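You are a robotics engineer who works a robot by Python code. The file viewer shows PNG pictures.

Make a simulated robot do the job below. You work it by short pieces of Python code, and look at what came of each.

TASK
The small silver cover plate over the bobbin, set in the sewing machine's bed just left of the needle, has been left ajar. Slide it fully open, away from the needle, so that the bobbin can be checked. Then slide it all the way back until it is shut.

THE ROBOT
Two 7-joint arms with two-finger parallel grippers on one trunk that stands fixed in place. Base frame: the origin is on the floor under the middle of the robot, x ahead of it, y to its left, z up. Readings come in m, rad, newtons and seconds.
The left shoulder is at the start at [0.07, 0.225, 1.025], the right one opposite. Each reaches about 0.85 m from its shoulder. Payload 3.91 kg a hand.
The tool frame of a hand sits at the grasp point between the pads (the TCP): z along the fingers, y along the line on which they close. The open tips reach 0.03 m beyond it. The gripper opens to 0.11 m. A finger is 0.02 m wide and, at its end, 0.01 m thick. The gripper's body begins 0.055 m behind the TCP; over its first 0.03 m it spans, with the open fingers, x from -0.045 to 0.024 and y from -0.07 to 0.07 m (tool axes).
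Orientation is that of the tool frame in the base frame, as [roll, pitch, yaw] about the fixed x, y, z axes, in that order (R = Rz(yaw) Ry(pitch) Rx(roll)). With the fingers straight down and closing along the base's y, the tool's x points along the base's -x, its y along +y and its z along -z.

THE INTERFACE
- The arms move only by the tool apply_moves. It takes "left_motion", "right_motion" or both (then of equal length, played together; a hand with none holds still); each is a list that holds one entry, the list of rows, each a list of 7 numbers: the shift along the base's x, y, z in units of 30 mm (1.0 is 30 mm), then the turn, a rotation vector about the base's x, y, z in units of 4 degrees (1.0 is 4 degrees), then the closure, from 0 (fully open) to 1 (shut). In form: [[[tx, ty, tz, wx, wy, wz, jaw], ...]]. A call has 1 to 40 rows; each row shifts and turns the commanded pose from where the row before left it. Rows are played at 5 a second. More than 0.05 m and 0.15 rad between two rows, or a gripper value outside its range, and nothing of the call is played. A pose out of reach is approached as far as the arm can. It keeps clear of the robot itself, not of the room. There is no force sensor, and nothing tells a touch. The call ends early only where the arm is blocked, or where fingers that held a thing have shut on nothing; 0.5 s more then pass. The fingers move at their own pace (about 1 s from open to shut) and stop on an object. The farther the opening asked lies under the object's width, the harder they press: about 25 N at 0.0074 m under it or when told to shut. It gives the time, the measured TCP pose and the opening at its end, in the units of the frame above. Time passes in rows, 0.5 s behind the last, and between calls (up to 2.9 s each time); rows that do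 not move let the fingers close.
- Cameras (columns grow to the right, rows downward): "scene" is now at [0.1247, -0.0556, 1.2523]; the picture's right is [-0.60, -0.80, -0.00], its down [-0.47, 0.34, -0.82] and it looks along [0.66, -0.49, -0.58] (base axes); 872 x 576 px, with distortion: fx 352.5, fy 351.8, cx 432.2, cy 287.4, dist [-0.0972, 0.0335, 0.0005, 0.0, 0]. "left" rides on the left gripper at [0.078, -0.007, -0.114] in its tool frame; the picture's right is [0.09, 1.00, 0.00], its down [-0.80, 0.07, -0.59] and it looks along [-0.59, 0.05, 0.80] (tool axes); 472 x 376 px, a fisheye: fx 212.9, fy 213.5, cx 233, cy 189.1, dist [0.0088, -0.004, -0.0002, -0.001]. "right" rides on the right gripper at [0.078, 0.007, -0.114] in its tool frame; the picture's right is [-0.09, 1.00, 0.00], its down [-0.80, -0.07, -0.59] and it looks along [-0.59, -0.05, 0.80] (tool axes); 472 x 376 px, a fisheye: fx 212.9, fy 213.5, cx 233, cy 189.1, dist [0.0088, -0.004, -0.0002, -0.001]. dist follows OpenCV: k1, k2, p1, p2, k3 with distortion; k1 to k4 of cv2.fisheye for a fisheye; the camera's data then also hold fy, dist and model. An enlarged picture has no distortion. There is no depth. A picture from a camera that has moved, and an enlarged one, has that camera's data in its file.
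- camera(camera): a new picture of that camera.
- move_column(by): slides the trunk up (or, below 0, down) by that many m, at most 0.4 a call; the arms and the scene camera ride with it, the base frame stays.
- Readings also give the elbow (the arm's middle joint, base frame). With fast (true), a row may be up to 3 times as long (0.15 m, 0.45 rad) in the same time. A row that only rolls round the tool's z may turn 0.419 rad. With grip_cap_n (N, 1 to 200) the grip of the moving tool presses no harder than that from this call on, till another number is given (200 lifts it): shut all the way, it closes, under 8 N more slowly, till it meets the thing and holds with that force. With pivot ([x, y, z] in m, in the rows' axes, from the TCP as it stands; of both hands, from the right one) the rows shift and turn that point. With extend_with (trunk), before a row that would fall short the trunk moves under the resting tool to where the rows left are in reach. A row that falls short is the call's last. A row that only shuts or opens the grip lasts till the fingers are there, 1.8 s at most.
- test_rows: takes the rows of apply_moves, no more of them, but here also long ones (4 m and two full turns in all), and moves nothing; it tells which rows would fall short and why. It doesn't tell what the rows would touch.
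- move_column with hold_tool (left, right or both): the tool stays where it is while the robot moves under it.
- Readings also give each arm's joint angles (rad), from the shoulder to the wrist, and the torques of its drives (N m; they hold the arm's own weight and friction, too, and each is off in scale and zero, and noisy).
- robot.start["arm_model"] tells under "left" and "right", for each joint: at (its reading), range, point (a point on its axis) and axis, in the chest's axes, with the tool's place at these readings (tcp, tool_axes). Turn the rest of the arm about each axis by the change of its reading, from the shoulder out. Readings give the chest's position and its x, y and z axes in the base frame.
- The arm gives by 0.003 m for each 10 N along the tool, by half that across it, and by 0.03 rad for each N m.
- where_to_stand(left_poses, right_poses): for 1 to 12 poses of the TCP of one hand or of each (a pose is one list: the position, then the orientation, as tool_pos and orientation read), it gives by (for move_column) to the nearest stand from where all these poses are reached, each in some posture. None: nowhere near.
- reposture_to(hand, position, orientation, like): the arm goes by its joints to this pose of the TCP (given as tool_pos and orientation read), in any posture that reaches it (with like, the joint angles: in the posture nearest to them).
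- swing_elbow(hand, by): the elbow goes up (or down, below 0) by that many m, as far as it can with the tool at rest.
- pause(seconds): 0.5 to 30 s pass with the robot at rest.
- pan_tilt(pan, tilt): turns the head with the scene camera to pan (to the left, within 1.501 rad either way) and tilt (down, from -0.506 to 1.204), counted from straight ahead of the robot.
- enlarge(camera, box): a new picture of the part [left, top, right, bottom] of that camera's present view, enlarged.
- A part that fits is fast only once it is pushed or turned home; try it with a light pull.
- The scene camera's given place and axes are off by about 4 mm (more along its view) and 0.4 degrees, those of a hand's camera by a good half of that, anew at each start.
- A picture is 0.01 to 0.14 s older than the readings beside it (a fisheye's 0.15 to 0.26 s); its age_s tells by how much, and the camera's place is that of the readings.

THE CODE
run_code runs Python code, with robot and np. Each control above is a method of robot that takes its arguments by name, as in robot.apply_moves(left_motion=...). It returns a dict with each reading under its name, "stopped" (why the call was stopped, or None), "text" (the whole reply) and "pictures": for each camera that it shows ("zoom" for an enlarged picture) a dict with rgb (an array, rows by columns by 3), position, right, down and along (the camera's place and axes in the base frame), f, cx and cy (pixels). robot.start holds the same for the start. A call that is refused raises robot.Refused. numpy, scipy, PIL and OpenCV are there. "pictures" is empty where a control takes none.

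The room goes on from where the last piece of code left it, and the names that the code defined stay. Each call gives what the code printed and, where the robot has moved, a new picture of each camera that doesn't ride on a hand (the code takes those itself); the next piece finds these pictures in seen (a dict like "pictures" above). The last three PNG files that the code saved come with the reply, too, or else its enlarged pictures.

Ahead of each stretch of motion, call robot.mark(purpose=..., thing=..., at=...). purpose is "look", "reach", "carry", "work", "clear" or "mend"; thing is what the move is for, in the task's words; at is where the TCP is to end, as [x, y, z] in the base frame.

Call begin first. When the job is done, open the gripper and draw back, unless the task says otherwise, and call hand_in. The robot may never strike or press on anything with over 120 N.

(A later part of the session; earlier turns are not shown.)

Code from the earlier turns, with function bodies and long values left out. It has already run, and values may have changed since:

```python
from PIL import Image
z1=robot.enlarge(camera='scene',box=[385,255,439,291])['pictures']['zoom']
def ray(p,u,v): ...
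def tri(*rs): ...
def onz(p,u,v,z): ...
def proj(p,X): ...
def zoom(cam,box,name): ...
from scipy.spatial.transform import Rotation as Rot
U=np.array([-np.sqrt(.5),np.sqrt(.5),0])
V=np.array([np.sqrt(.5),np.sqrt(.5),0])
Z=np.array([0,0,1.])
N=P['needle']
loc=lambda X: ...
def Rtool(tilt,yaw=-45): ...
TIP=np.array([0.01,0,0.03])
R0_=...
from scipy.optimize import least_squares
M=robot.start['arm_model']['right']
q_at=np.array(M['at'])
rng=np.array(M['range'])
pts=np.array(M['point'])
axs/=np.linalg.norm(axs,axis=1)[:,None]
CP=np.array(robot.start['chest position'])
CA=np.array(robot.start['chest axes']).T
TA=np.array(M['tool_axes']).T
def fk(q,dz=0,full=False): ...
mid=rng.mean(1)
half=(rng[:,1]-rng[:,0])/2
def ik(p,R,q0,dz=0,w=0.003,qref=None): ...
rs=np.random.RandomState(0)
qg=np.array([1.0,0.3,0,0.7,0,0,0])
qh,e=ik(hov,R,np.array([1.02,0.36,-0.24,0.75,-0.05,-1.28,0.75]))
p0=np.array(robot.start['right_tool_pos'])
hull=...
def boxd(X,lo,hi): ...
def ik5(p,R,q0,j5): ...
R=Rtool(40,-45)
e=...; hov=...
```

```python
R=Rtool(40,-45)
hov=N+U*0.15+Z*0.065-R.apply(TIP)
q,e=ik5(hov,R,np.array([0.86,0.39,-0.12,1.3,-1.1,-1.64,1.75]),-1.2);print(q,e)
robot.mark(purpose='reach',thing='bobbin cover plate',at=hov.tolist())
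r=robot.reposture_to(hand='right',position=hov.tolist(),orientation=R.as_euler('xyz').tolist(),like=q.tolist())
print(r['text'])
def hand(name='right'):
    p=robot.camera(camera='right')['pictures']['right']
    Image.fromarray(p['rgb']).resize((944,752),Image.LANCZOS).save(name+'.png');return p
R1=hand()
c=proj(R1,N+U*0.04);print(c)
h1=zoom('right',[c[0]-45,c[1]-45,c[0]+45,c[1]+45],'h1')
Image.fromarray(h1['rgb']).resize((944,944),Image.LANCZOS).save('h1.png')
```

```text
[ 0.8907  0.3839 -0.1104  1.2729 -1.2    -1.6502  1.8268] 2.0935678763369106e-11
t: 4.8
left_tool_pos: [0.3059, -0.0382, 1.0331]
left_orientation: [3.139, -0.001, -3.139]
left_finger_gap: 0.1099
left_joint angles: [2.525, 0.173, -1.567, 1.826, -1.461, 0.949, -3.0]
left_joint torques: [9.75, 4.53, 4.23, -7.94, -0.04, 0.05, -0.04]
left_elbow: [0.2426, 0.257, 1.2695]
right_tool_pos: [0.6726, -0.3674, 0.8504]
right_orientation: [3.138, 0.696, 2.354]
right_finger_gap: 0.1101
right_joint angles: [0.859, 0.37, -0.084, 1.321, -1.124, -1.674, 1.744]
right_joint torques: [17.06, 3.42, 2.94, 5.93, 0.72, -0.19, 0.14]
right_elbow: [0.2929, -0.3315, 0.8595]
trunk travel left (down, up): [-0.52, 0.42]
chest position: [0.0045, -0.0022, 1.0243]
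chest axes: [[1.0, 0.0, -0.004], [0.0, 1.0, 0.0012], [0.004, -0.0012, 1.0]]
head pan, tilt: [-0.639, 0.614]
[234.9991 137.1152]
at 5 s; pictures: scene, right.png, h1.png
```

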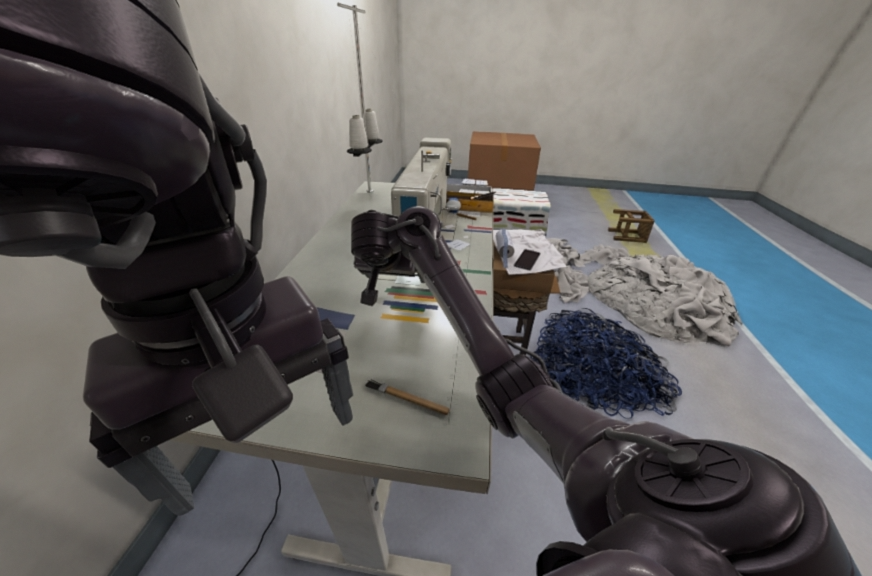

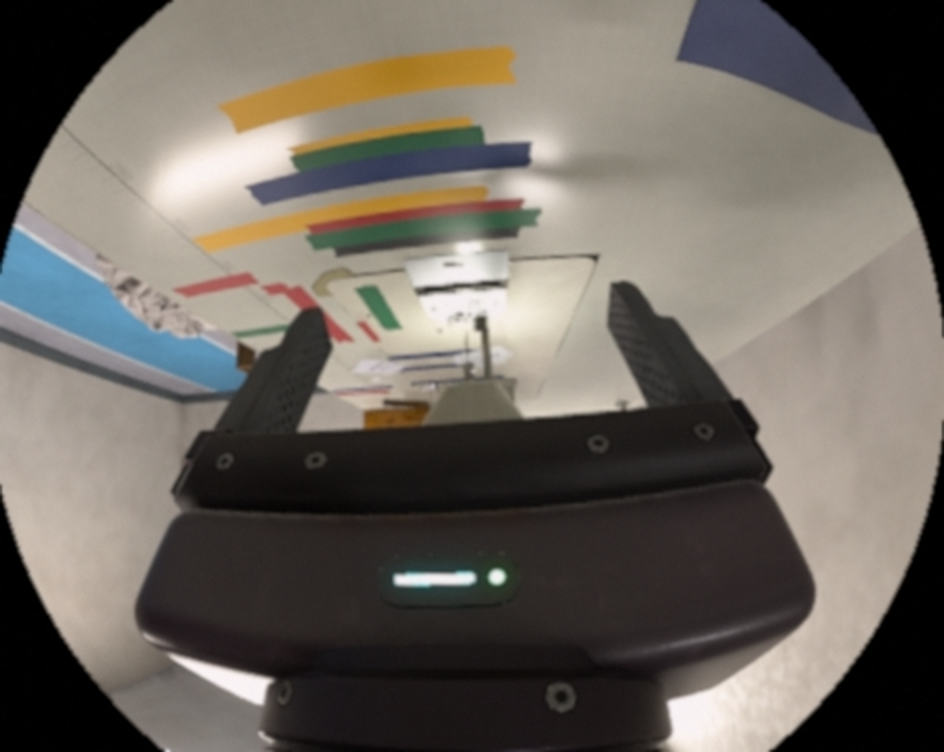

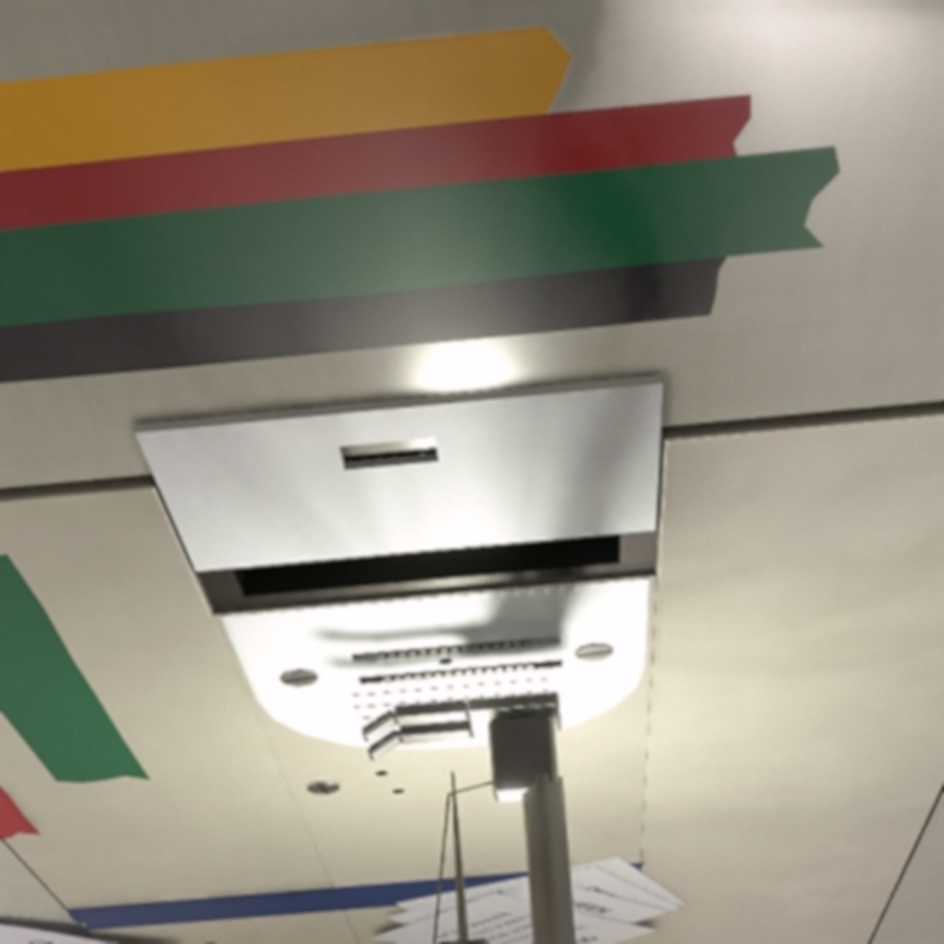

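```python
S_uv=dict(FL=(227,317),FR=(584,347),NR=(547,470),NL=(178,437),needle=(445,216),sL=(320,202),sR=(573,223),sB=(633,84))
H1_uv=dict(FL=(656,531),FR=(197,572),NR=(136,433),NL=(662,383),needle=(445,661),sL=(594,651),sR=(299,677),sB=(323,788))
hf=lambda uv:((uv[0]+.5)/2-.5,(uv[1]+.5)/2-.5)
for n in S_uv:
    X,e=tri(ray(z1,*S_uv[n]),ray(h1,*hf(H1_uv[n])));print(n,X,loc(X).round(1),np.round(e,4))
for h in [0.75,0.755,0.76,0.765]:
    A={n:onz(z1,*S_uv[n],h) for n in S_uv};B={n:onz(h1,*hf(H1_uv[n]),h) for n in S_uv}
    print(h,[(round(np.linalg.norm(A[a]-A[b])*1000,1),round(np.linalg.norm(B[a]-B[b])*1000,1)) for a,b in [('FL','FR'),('NL','NR'),('sL','sR'),('NL','FL'),('NR','sB')]],loc((B['FL']+B['FR']+B['NL']+B['NR'])/4))
print({k:v for k,v in h1.items() if k!='rgb'})
h1b=zoom('right',[150,90,320,230],'h1b')
Image.fromarray(h1b['rgb']).resize((944,944),Image.LANCZOS).save('h1b.png')
s2=zoom('scene',[330,190,510,310],'s2')
```

```text
FL [ 0.7564 -0.4187  0.7759] [67.5 23.  19.9] [0.0002 0.0002]
FR [ 0.7224 -0.4669  0.7702] [ 57.4 -35.1  14.2] [0.0009 0.0009]
NR [ 0.6973 -0.4419  0.7701] [ 92.9 -35.2  14.1] [0.0013 0.0013]
NL [ 0.7277 -0.3916  0.7791] [107.   21.9  23.1] [0.0002 0.0002]
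needle [ 0.7669 -0.4693  0.7716] [24.3 -5.3 15.6] [0.0001 0.0001]
sL [ 0.7811 -0.4532  0.7728] [25.7 16.1 16.8] [0.0006 0.0006]
sR [ 0.7543 -0.4872  0.7702] [ 20.6 -26.9  14.2] [0.0003 0.0003]
sB [ 0.7866 -0.5233  0.7697] [-27.8 -29.6  13.7] [0.0001 0.0001]
0.75 [(np.float64(63.6), np.float64(68.6)), (np.float64(63.7), np.float64(68.4)), (np.float64(46.7), np.float64(50.0)), (np.float64(37.4), np.float64(41.0)), (np.float64(127.1), np.float64(137.5))] [36.1236 -7.97   -6.    ]
0.755 [(np.float64(63.0), np.float64(66.1)), (np.float64(63.1), np.float64(65.9)), (np.float64(46.2), np.float64(48.2)), (np.float64(37.1), np.float64(39.6)), (np.float64(125.8), np.float64(132.5))] [45.3945 -7.4361 -1.    ]
0.76 [(np.float64(62.4), np.float64(63.7)), (np.float64(62.4), np.float64(63.5)), (np.float64(45.7), np.float64(46.4)), (np.float64(36.7), np.float64(38.1)), (np.float64(124.6), np.float64(127.5))] [54.6654 -6.9023  4.    ]
0.765 [(np.float64(61.7), np.float64(61.2)), (np.float64(61.8), np.float64(61.0)), (np.float64(45.3), np.float64(44.6)), (np.float64(36.3), np.float64(36.6)), (np.float64(123.3), np.float64(122.6))] [63.9363 -6.3684  9.    ]
{'position': array([ 0.5853, -0.2705,  0.8887]), 'right': array([0.752 , 0.6566, 0.0574]), 'down': array([ 0.1146, -0.2162,  0.9696]), 'along': array([ 0.6491, -0.7226, -0.2378]), 'f': 1019.4, 'cx': 225.0, 'cy': 506.0, 'age_s': 0.242}
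at 5 s; pictures: h1b.png, s2.png
```

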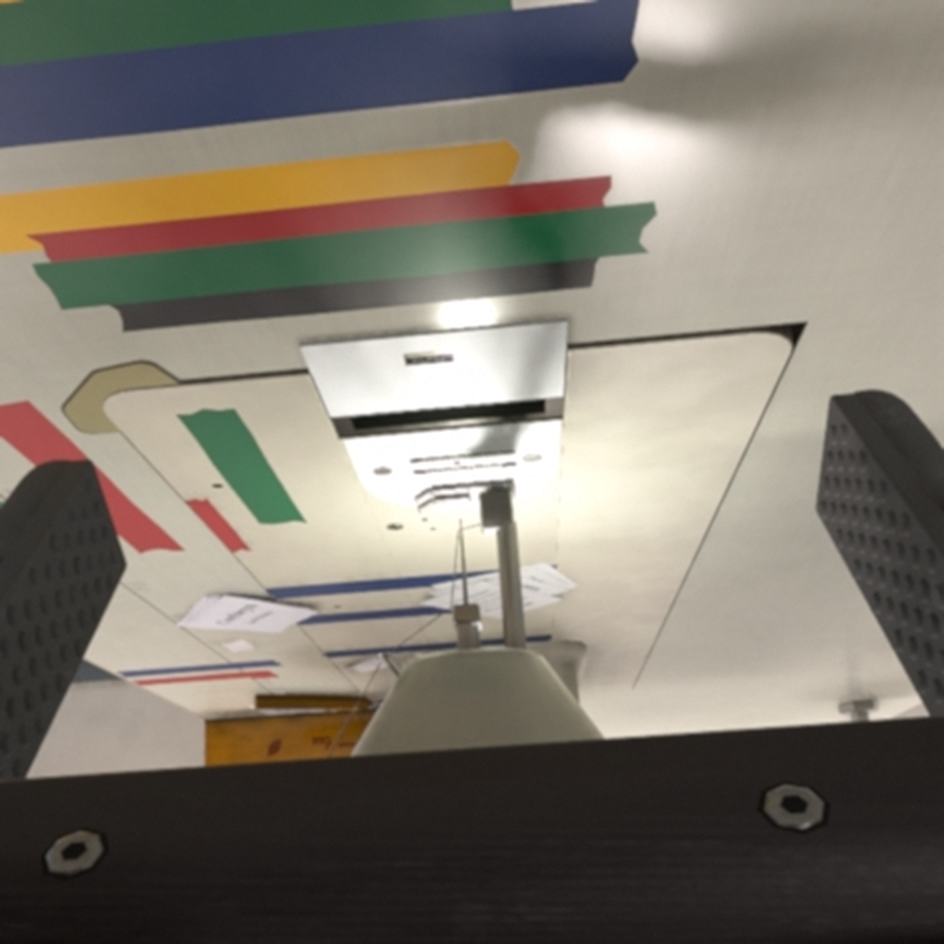

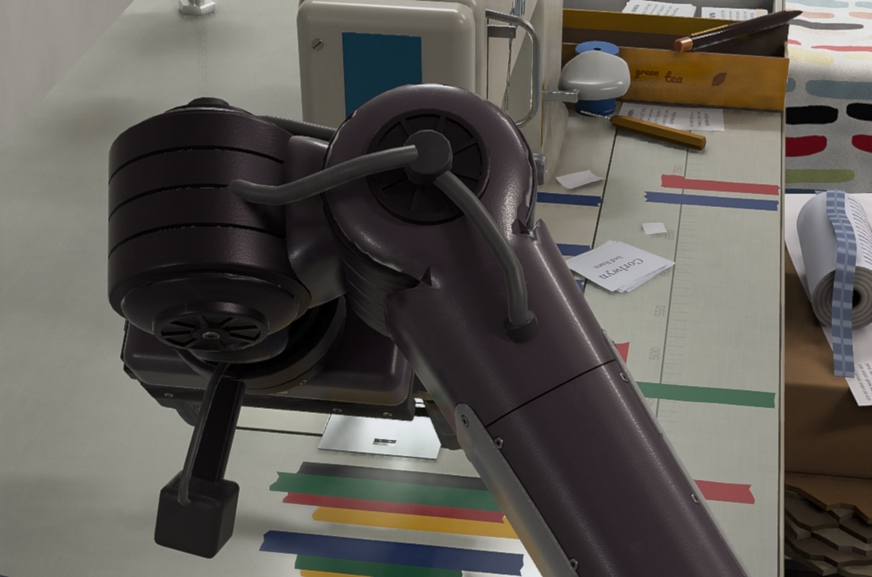

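```python
def tip(r):
    return np.array(r['right_tool_pos'])+Rot.from_euler('xyz',r['right_orientation']).apply(TIP)
def W(s,v,zz): 
    X=N+U*s+V*v;X[2]=zz;return X
def ease(n):
    t=np.linspace(0,1,n+1);return np.diff(0.5*t+0.5*(3*t**2-2*t**3))
def show(r):
    print('t',r['t'],'stopped',r['stopped'],'tip',loc(tip(r)).round(1),'z',round(tip(r)[2],4),'ori',r['right_orientation'],'gap',r['right_finger_gap'])
    print('  q',r['right_joint angles'],'tau',r['right_joint torques'],'elbow',r['right_elbow'],'chest',r['chest position'])
log=[r]
tgt=W(0.068,-0.0065,0.7635+0.017)-R.apply(TIP)
d=tgt-np.array(r['right_tool_pos'])
rows=[list(d*k/.03)+[0,0,0,min(1,(i+1)/5)] for i,k in enumerate(ease(9))]
print(robot.test_rows(right_motion=[rows])['text'])
robot.mark(purpose='reach',thing='bobbin cover plate',at=tgt.tolist())
r=robot.apply_moves(right_motion=[rows]);log.append(r);show(r)
R2=hand()
def hz(name,X,half):
    p=robot.camera(camera='right')['pictures']['right'];c=proj(p,X)
    h=zoom('right',[c[0]-half,c[1]-half,c[0]+half,c[1]+half],name)
    Image.fromarray(h['rgb']).resize((944,944),Image.LANCZOS).save(name+'.png');return h
h2=hz('h2',W(0.06,-0.0065,0.7635),55)
```

```text
every row is in reach
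t 7.1 stopped None tip [68.6 -7.3 25.3] z 0.7813 ori [-3.138, 0.698, 2.362] gap 0.0001
  q [1.03, 0.564, -0.461, 0.984, -0.815, -1.271, 1.614] tau [18.68, 4.81, 4.86, 5.72, 1.07, -0.08, 0.16] elbow [0.3028, -0.3794, 0.9058] chest [0.0047, -0.0027, 1.0243]
at 7 s; pictures: scene, right.png, h2.png
```

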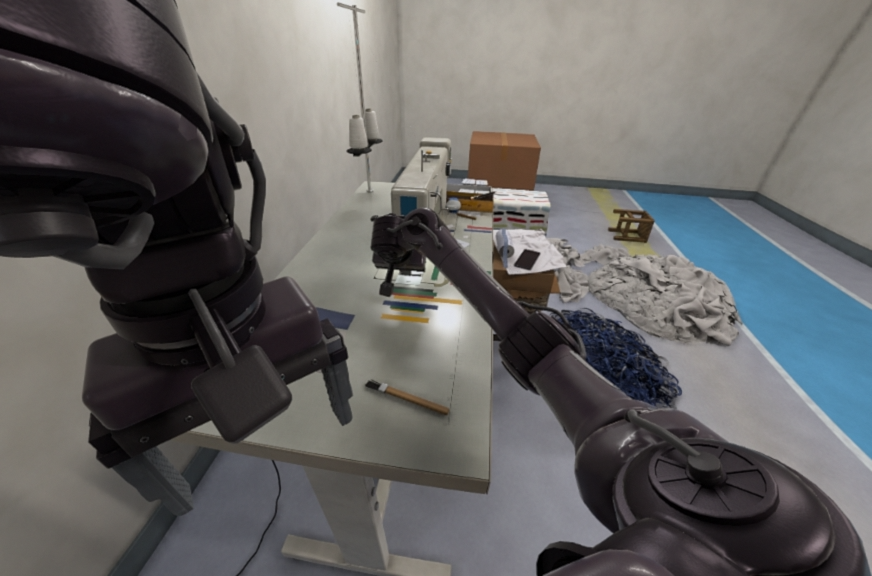

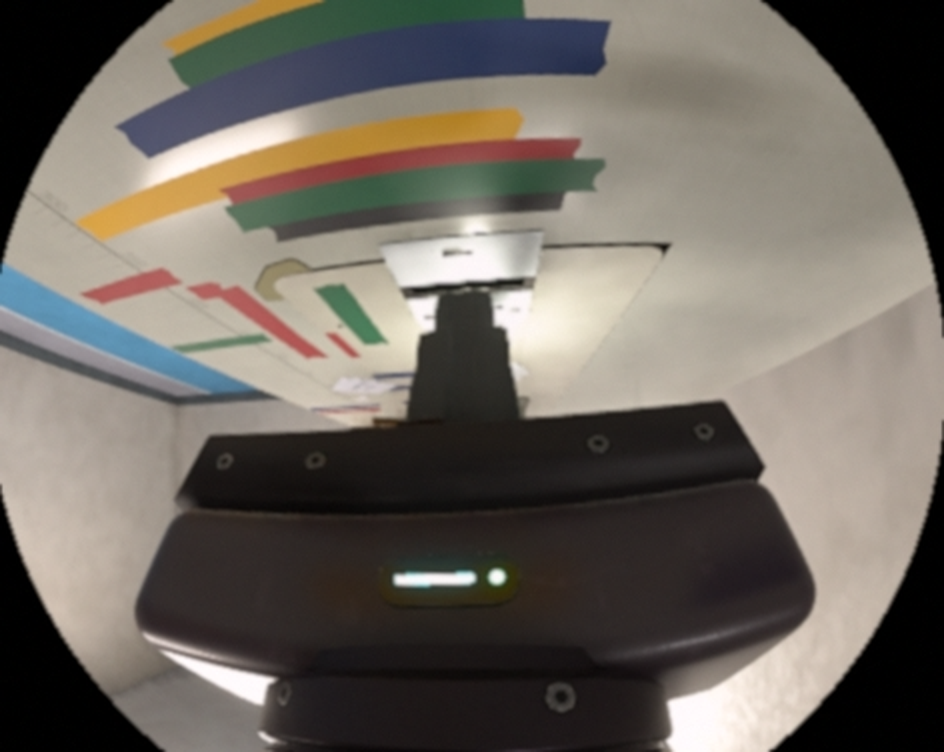

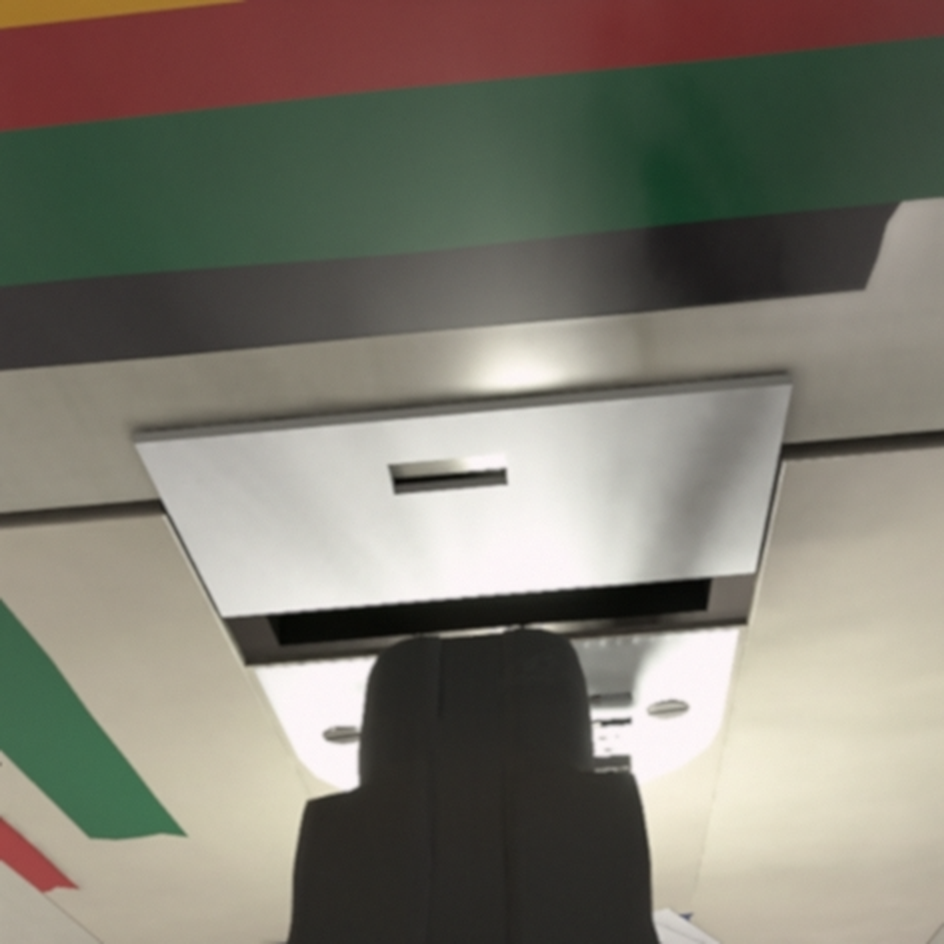

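```python
H2_uv=dict(FL=(755,572),FR=(222,618),NR=(134,443),NL=(793,384),sL=(668,709),sR=(343,735))
for h in [0.758,0.76,0.762,0.764,0.766,0.768]:
    A={n:onz(h1,*hf(H1_uv[n]),h) for n in H2_uv};B={n:onz(h2,*hf(H2_uv[n]),h) for n in H2_uv};C={n:onz(z1,*S_uv[n],h) for n in H2_uv}
    cen=lambda B:loc((B['FL']+B['FR']+B['NL']+B['NR'])/4).round(1)
    print(h,[[float(round(np.linalg.norm(D[a]-D[b])*1000,1)) for D in (C,A,B)] for a,b in [('FL','FR'),('NL','NR'),('NL','FL')]],cen(C),cen(A),cen(B))
print('tip proj',proj(h2,tip(r))*2+.5)
# wide features (table tapes)
F={'blue1':((532,142),(611,21)),'blue2':((246,187),(116,126)),'blue3':((259,204),(149,158)),'or':((194,239),(77,221)),'gr':((542,209),(606,158)),'bed':((599,254),(671,243)),'red':((174,290),(82,294)),'or2':((290,149),(164,44))}
for n,(a,b) in F.items():
    X,e=tri(ray(R1,*hf(a)),ray(R2,*hf(b)));print(n,X,np.round(e,4))
for n,uv in dict(H2_uv,tL=(747,625),tR=(246,667),s1=(388,464),s2=(508,484)).items(): print(n,loc(onz(h2,*hf(uv),0.763)).round(1))
```

```text
0.758 [[62.6, 64.6, 64.6], [62.7, 64.4, 64.5], [36.8, 38.7, 38.5]] [59.3 -1.1  2. ] [51.  -7.1  2. ] [51.5 -7.1  2. ]
0.76 [[62.4, 63.7, 63.2], [62.4, 63.5, 63.0], [36.7, 38.1, 37.7]] [62.2 -1.7  4. ] [54.7 -6.9  4. ] [55.1 -6.9  4. ]
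0.762 [[62.1, 62.7, 61.7], [62.2, 62.5, 61.6], [36.5, 37.5, 36.8]] [65.1 -2.4  6. ] [58.4 -6.7  6. ] [58.6 -6.8  6. ]
0.764 [[61.9, 61.7, 60.3], [61.9, 61.5, 60.1], [36.4, 36.9, 36.0]] [67.9 -3.1  8. ] [62.1 -6.5  8. ] [62.2 -6.6  8. ]
0.766 [[61.6, 60.7, 58.8], [61.7, 60.5, 58.7], [36.2, 36.3, 35.1]] [70.8 -3.7 10. ] [65.8 -6.3 10. ] [65.8 -6.5 10. ]
0.768 [[61.4, 59.7, 57.4], [61.4, 59.5, 57.2], [36.1, 35.7, 34.2]] [73.7 -4.4 12. ] [69.5 -6.  12. ] [69.3 -6.3 12. ]
tip proj [471.1739 645.4427]
blue1 [ 0.6962 -0.345   0.7581] [0.0001 0.0001]
blue2 [ 0.6062 -0.4377  0.7574] [0.0005 0.0005]
blue3 [ 0.6174 -0.4558  0.7518] [0.0004 0.0004]
or [ 0.5894 -0.4968  0.7565] [0.0005 0.0005]
gr [ 0.7362 -0.3738  0.7585] [0.0004 0.0004]
bed [ 0.8045 -0.3818  0.7566] [0.0001 0.0001]
red [ 0.584  -0.5715  0.7571] [0.0004 0.0004]
or2 [ 0.616  -0.4044  0.758 ] [0.0002 0.0002]
FL [42.6 23.8  7. ]
FR [ 41.6 -37.1   7. ]
NR [ 78.4 -37.2   7. ]
NL [79.  23.7  7. ]
sL [ 4.3 15.9  7. ]
sR [  3.6 -28.8   7. ]
tL [28.9 24.2  7. ]
tR [ 27.9 -37.2   7. ]
s1 [ 71.3 -14.3   7. ]
s2 [65.8 -2.9  7. ]
at 7 s; pictures: none, as the robot has not moved
```

```python
t0=tip(r);t1=W(0.056,-0.0068,0.7598)
d=t1-t0
kh=[.3,.35,.25,.1,0,0,0];kv=[.12,.2,.22,.18,.13,.09,.06]
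rows=[[d[0]*a/.03,d[1]*a/.03,d[2]*b/.03,0,0,0,1] for a,b in zip(kh,kv)]
robot.mark(purpose='reach',thing='bobbin cover plate',at=(t1-R.apply(TIP)).tolist())
r=robot.apply_moves(right_motion=[rows]);log.append(r);show(r)
h3=hz('h3',W(0.055,-0.0065,0.762),55)
```

```text
t 8.5 stopped None tip [54.8 -6.3  5.6] z 0.7616 ori [-3.141, 0.703, 2.358] gap 0.0001
  q [1.049, 0.564, -0.532, 0.904, -0.723, -1.192, 1.566] tau [16.59, 3.84, 3.99, 4.74, 0.67, -0.05, 0.17] elbow [0.3054, -0.3779, 0.9103] chest [0.0045, -0.0025, 1.0244]
at 9 s; pictures: scene, h3.png
```

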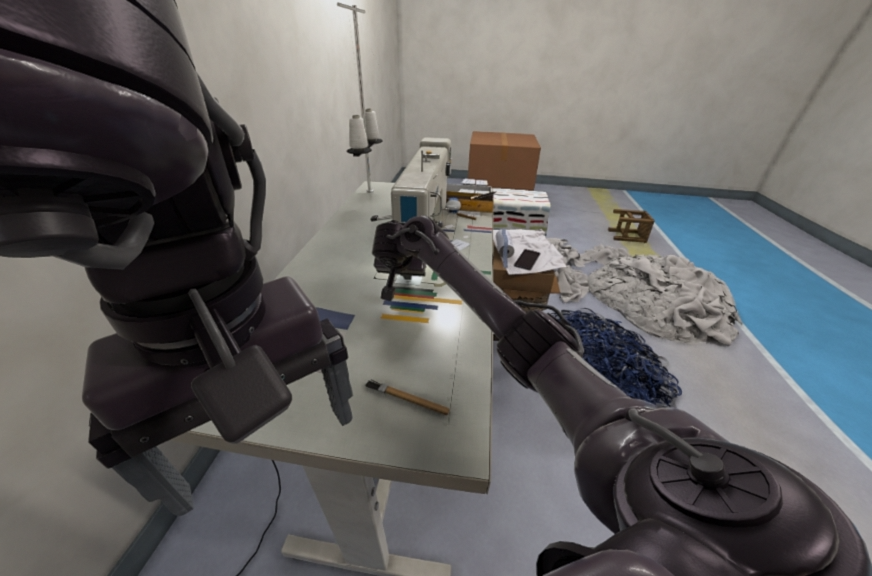

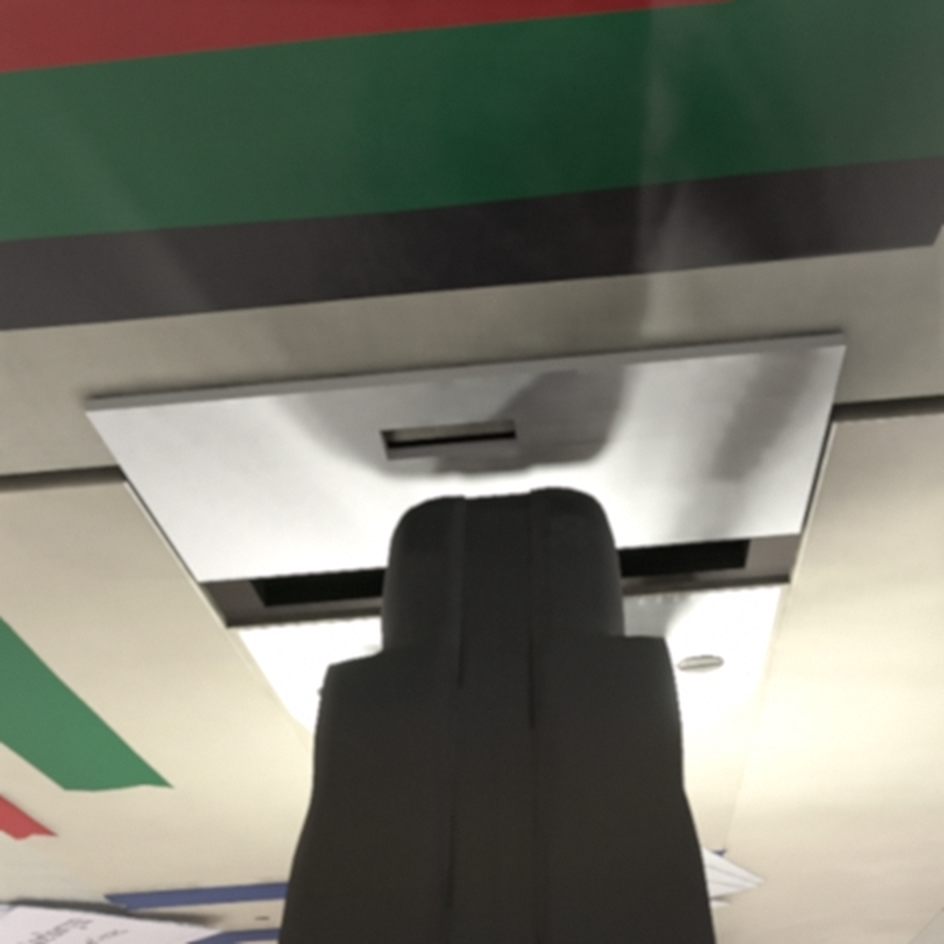

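```python
H3_uv=dict(FL=(800,533),FR=(198,583),NR=(86,411),NL=(846,345),sL=(700,663))
for h in [0.756,0.758,0.759,0.76,0.761,0.762]:
    Ds=[{n:onz(p,*hf(D[n]),h) for n in H3_uv} for p,D in [(h1,H1_uv),(h2,H2_uv),(h3,H3_uv)]]
    print(h,[[float(round(np.linalg.norm(D[a]-D[b])*1000,1)) for D in Ds] for a,b in [('FL','FR'),('NL','NR'),('NL','FL')]],[cen(D) for D in Ds],[loc(D['sL']).round(1)[0] for D in Ds])
def force(ra,rb):
    p,Rt,J,A=fk(np.array(rb['right_joint angles']),full=True);c=p+Rt@TIP
    Jv=np.cross(A,c-J);dt=np.array(rb['right_joint torques'])-np.array(ra['right_joint torques'])
    F=np.linalg.lstsq(Jv,dt,rcond=None)[0]
    return np.array([F@U,F@V,F[2]]).round(1),(dt-Jv@F).round(2),Jv[:,2].round(3),dt
print(force(log[1],log[2]))
```

```text
0.756 [[65.6, 66.0, 66.8], [65.4, 65.9, 66.5], [39.3, 39.4, 39.7]] [array([47.2, -7.3,  0. ]), array([47.9, -7.2,  0. ]), array([47.6, -6.8,  0. ])] [np.float64(-12.0), np.float64(-12.9), np.float64(-12.9)]
0.758 [[64.6, 64.6, 64.9], [64.4, 64.5, 64.7], [38.7, 38.5, 38.6]] [array([51. , -7.1,  2. ]), array([51.5, -7.1,  2. ]), array([51.7, -6.5,  2. ])] [np.float64(-7.4), np.float64(-8.0), np.float64(-7.1)]
0.759 [[64.2, 63.9, 64.0], [64.0, 63.7, 63.8], [38.4, 38.1, 38.1]] [array([52.8, -7. ,  3. ]), array([53.3, -7. ,  3. ]), array([53.8, -6.4,  3. ])] [np.float64(-5.1), np.float64(-5.5), np.float64(-4.2)]
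0.76 [[63.7, 63.2, 63.1], [63.5, 63.0, 62.8], [38.1, 37.7, 37.5]] [array([54.7, -6.9,  4. ]), array([55.1, -6.9,  4. ]), array([55.9, -6.3,  4. ])] [np.float64(-2.8), np.float64(-3.1), np.float64(-1.2)]
0.761 [[63.2, 62.4, 62.2], [63.0, 62.3, 61.9], [37.8, 37.3, 37.0]] [array([56.5, -6.8,  5. ]), array([56.8, -6.9,  5. ]), array([57.9, -6.2,  5. ])] [np.float64(-0.5), np.float64(-0.6), np.float64(1.7)]
0.762 [[62.7, 61.7, 61.3], [62.5, 61.6, 61.0], [37.5, 36.8, 36.4]] [array([58.4, -6.7,  6. ]), array([58.6, -6.8,  6. ]), array([60., -6.,  6.])] [np.float64(1.8), np.float64(1.8), np.float64(4.6)]
(array([ 0.7,  0.5, -3.2]), array([ 0.11, -0.04, -0.15, -0.12, -0.  , -0.07,  0.01]), array([0.672, 0.111, 0.197, 0.33 , 0.098, 0.001, 0.   ]), array([-2.09, -0.97, -0.87, -0.98, -0.4 ,  0.03,  0.01]))
at 9 s; pictures: none, as the robot has not moved
```

```python
robot.mark(purpose='work',thing='bobbin cover plate',at=(np.array(r['right_tool_pos'])-[0,0,0.002]).tolist())
r=robot.apply_moves(right_motion=[[[0,0,-0.001/.03,0,0,0,1]]*2]);log.append(r);show(r)
print(force(log[1],r))
h4=hz('h4',W(0.055,-0.0065,0.762),55)
```

```text
t 9.2 stopped None tip [55.  -6.2  5.6] z 0.7616 ori [3.136, 0.705, 2.357] gap 0.0001
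  q [1.045, 0.565, -0.536, 0.909, -0.716, -1.187, 1.567] tau [14.09, 3.88, 3.52, 3.28, 0.23, -0.28, 0.16] elbow [0.3016, -0.3792, 0.9149] chest [0.003, -0.0008, 1.0256]
(array([ 1. , -0.4, -6.6]), array([ 0.12, -0.11,  0.06, -0.22, -0.06, -0.09,  0.  ]), array([0.673, 0.111, 0.199, 0.33 , 0.1  , 0.002, 0.   ]), array([-4.59, -0.93, -1.34, -2.44, -0.84, -0.2 ,  0.  ]))
at 9 s; pictures: scene, h4.png
```

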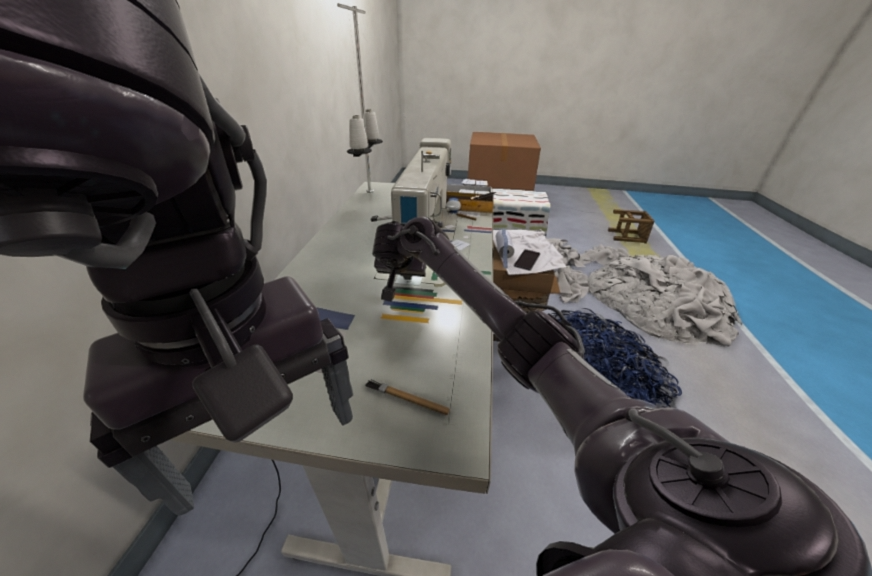

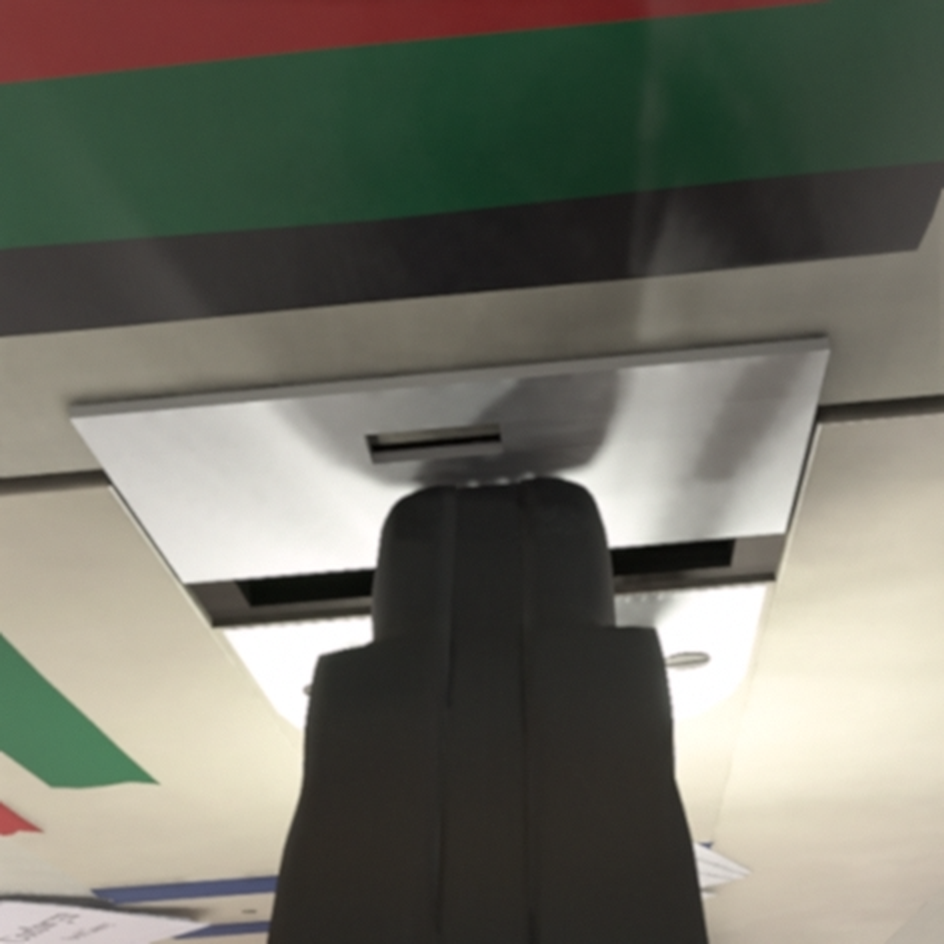

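```python
def slide(ds,n,dz=0):
    global r
    rows=[list((U*ds*k+Z*(dz if i==0 else 0))/.03)+[0,0,0,1] for i,k in enumerate(ease(n))]
    robot.mark(purpose='work',thing='bobbin cover plate',at=(np.array(r['right_tool_pos'])+U*ds).tolist())
    r=robot.apply_moves(right_motion=[rows]);log.append(r);show(r);print(force(log[1],r)[:2])
slide(0.015,5,-0.001)
h5=hz('h5',tip(r),55)
```

```text
t 10.6 stopped None tip [70.5 -5.3  5. ] z 0.761 ori [3.136, 0.708, 2.354] gap 0.0001
  q [0.997, 0.572, -0.501, 0.991, -0.752, -1.23, 1.609] tau [12.56, 3.15, 3.45, 2.84, -0.08, -0.34, 0.18] elbow [0.2959, -0.3795, 0.9027] chest [0.0027, -0.0005, 1.0256]
(array([ 2.8, -0.8, -8.2]), array([-0.04, -0.2 ,  0.58, -0.21, -0.05, -0.13,  0.03]))
at 11 s; pictures: scene, h5.png
```

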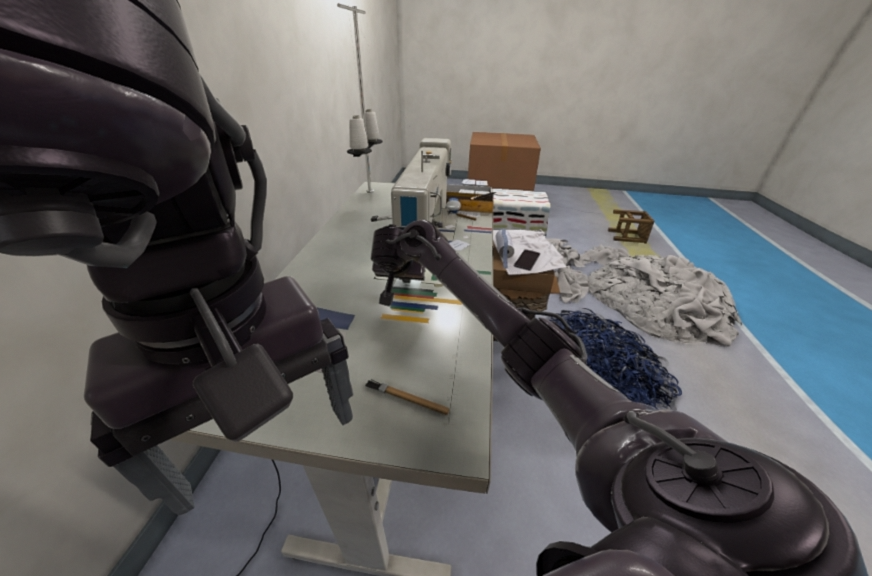

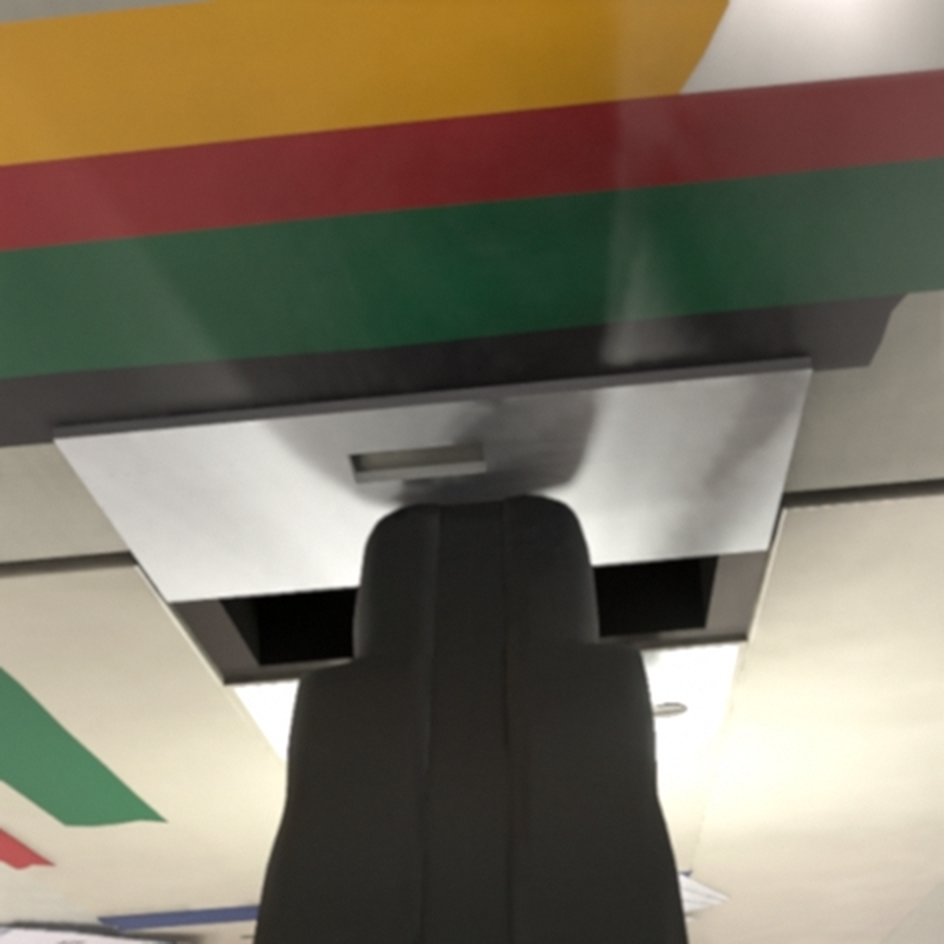

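```python
def meas(p,D,h=0.760):
    L={n:loc(onz(p,*hf(uv),h)) for n,uv in D.items()}
    print({n:v[:2].round(1).tolist() for n,v in L.items()});return L
meas(h4,dict(NL=(830,349),NR=(70,418),FL=(786,533),FR=(184,585),tL=(775,581),tR=(213,628),bL=(820,423),tip=(490,482)))
meas(h5,dict(NL=(812,368),NR=(54,438),FL=(767,550),FR=(169,603),tL=(747,641),tR=(225,686),bL=(785,508),tip=(474,501)))
slide(0.011,4)
h6=hz('h6',tip(r),55)
```

```text
{'NL': [74.6, 24.4], 'NR': [74.1, -38.8], 'FL': [36.6, 24.7], 'FR': [35.9, -38.8], 'tL': [23.1, 24.8], 'tR': [22.6, -38.8], 'bL': [61.3, 25.2], 'tip': [54.9, -4.9]}
{'NL': [88.9, 23.9], 'NR': [88.6, -39.3], 'FL': [51.0, 24.1], 'FR': [50.4, -39.1], 'tL': [23.1, 24.5], 'tR': [22.3, -39.2], 'bL': [61.3, 24.8], 'tip': [69.1, -5.2]}
t 11.8 stopped None tip [78.1 -6.2  6.1] z 0.7621 ori [3.136, 0.709, 2.352] gap 0.0001
  q [0.967, 0.572, -0.473, 1.042, -0.778, -1.264, 1.634] tau [12.71, 2.79, 3.19, 3.67, -0.21, -0.18, 0.17] elbow [0.2908, -0.3816, 0.8948] chest [0.0031, -0.0011, 1.0256]
(array([ 5.6, -1.4, -6.9]), array([-0.17, -0.02,  0.41,  0.09, -0.03,  0.1 ,  0.02]))
at 12 s; pictures: scene, h6.png
```

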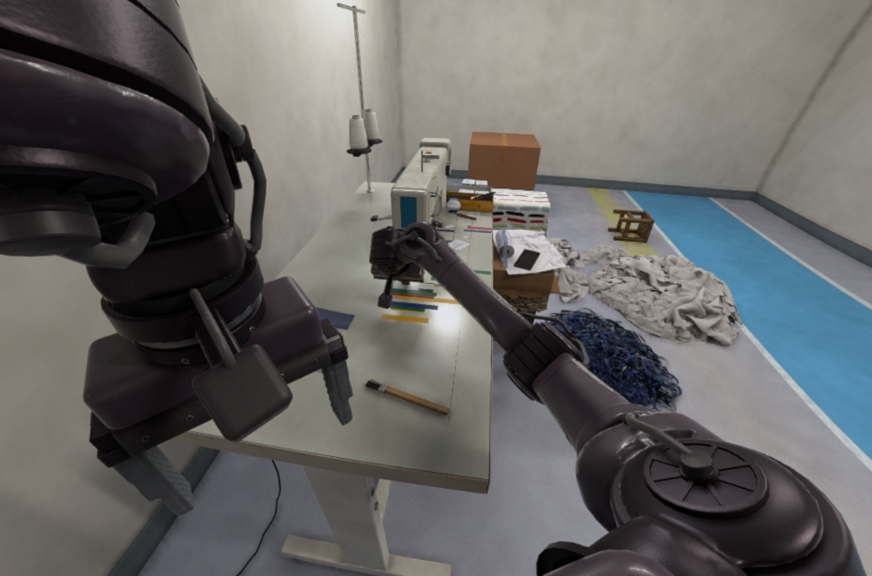

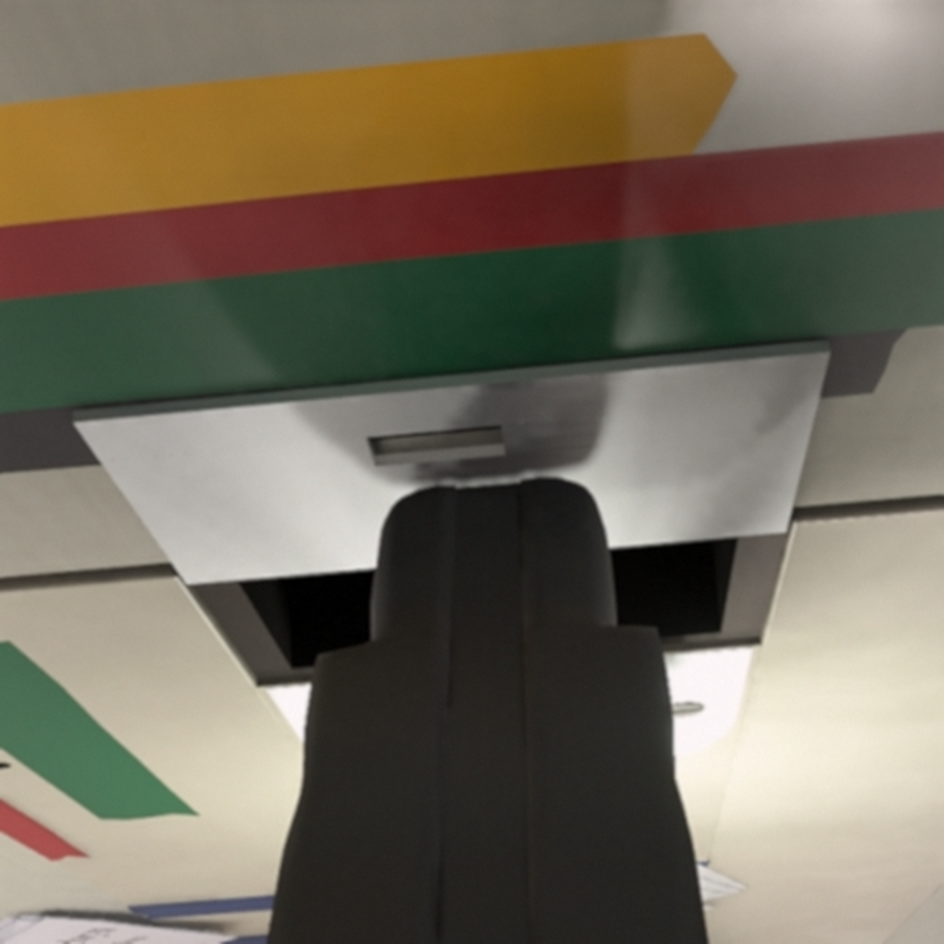

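```python
meas(h6,dict(NL=(830,351),NR=(73,422),FL=(787,532),FR=(187,585),tL=(761,644),tR=(257,687),bL=(795,521),tip=(490,483)))
slide(0.004,2,-0.0005)
h7=hz('h7',tip(r),55)
```

```text
{'NL': [97.4, 24.6], 'NR': [96.6, -38.5], 'FL': [59.9, 24.9], 'FR': [58.9, -38.4], 'tL': [24.6, 25.2], 'tR': [23.2, -38.4], 'bL': [62.6, 25.4], 'tip': [77.8, -4.7]}
t 12.6 stopped None tip [82.8 -6.1  4.8] z 0.7608 ori [3.135, 0.713, 2.352] gap 0.0001
  q [0.951, 0.574, -0.463, 1.068, -0.789, -1.276, 1.646] tau [12.25, 1.54, 3.28, 3.35, -0.29, -0.09, 0.17] elbow [0.2891, -0.3821, 0.8912] chest [0.003, -0.001, 1.0256]
(array([ 5.5,  0. , -8.1]), array([-0.13, -0.3 ,  0.89, -0.22, -0.05, -0.16,  0.01]))
at 13 s; pictures: scene, h7.png
```

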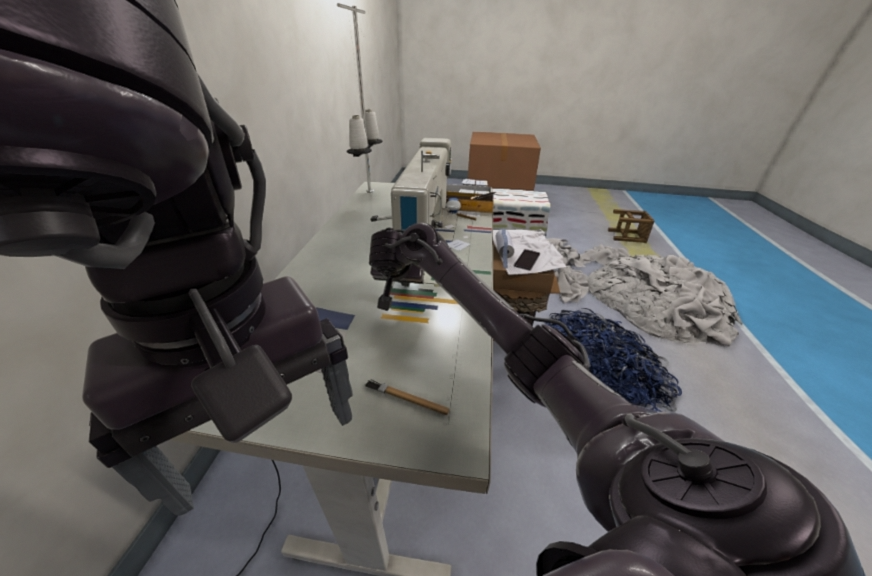

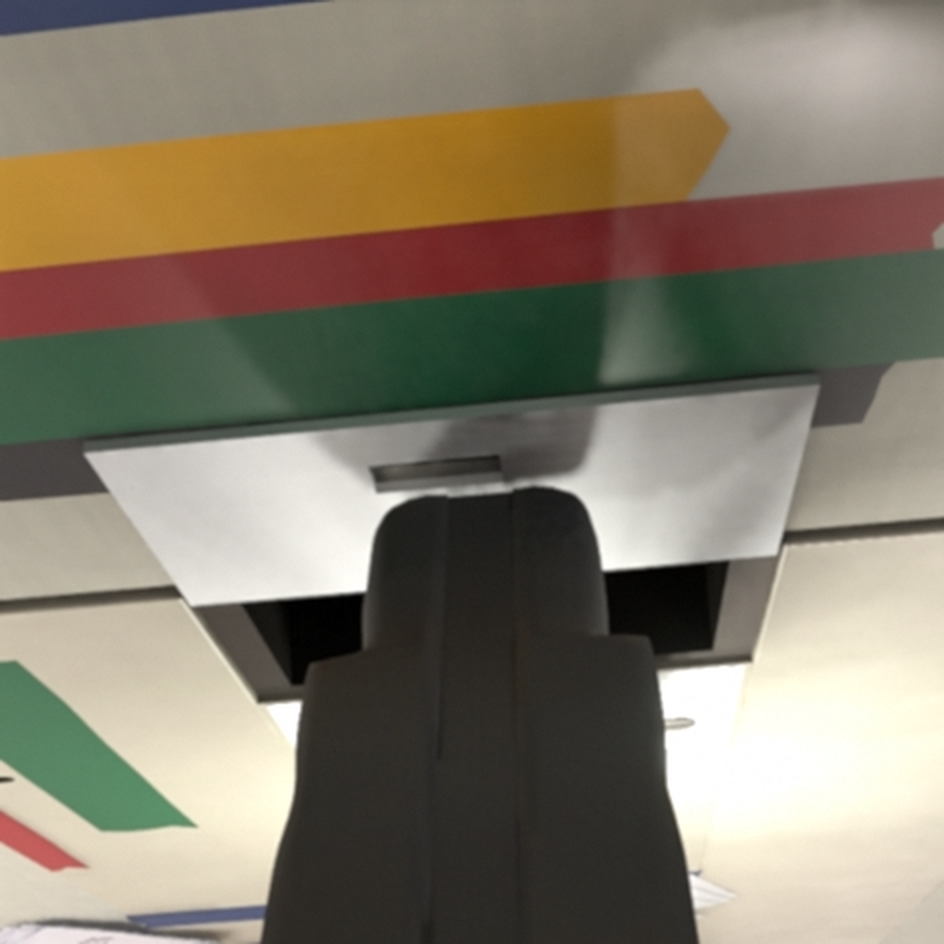

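```python
meas(h7,dict(NL=(820,384),NR=(83,453),FL=(777,556),FR=(191,607),tL=(751,661),tR=(259,703),bL=(785,545),tip=(482,492)))
slide(-0.042,12)
h8=hz('h8',tip(r),55)
```

```text
{'NL': [99.4, 23.9], 'NR': [98.6, -38.8], 'FL': [62.1, 24.1], 'FR': [61.2, -38.6], 'tL': [27.8, 24.3], 'tR': [26.5, -38.3], 'bL': [64.9, 24.6], 'tip': [84.0, -5.5]}
t 15.5 stopped None tip [43.7 -4.5  6. ] z 0.762 ori [3.139, 0.7, 2.353] gap 0.0001
  q [1.084, 0.548, -0.553, 0.827, -0.668, -1.155, 1.51] tau [13.37, 3.52, 2.8, 2.81, 0.63, 0.34, 0.2] elbow [0.3072, -0.3739, 0.9169] chest [0.0023, -0.0013, 1.0255]
(array([-4.1,  2.6, -9.9]), array([ 0.2 , -0.02, -0.55, -0.12,  0.06, -0.1 ,  0.01]))
at 15 s; pictures: scene, h8.png
```

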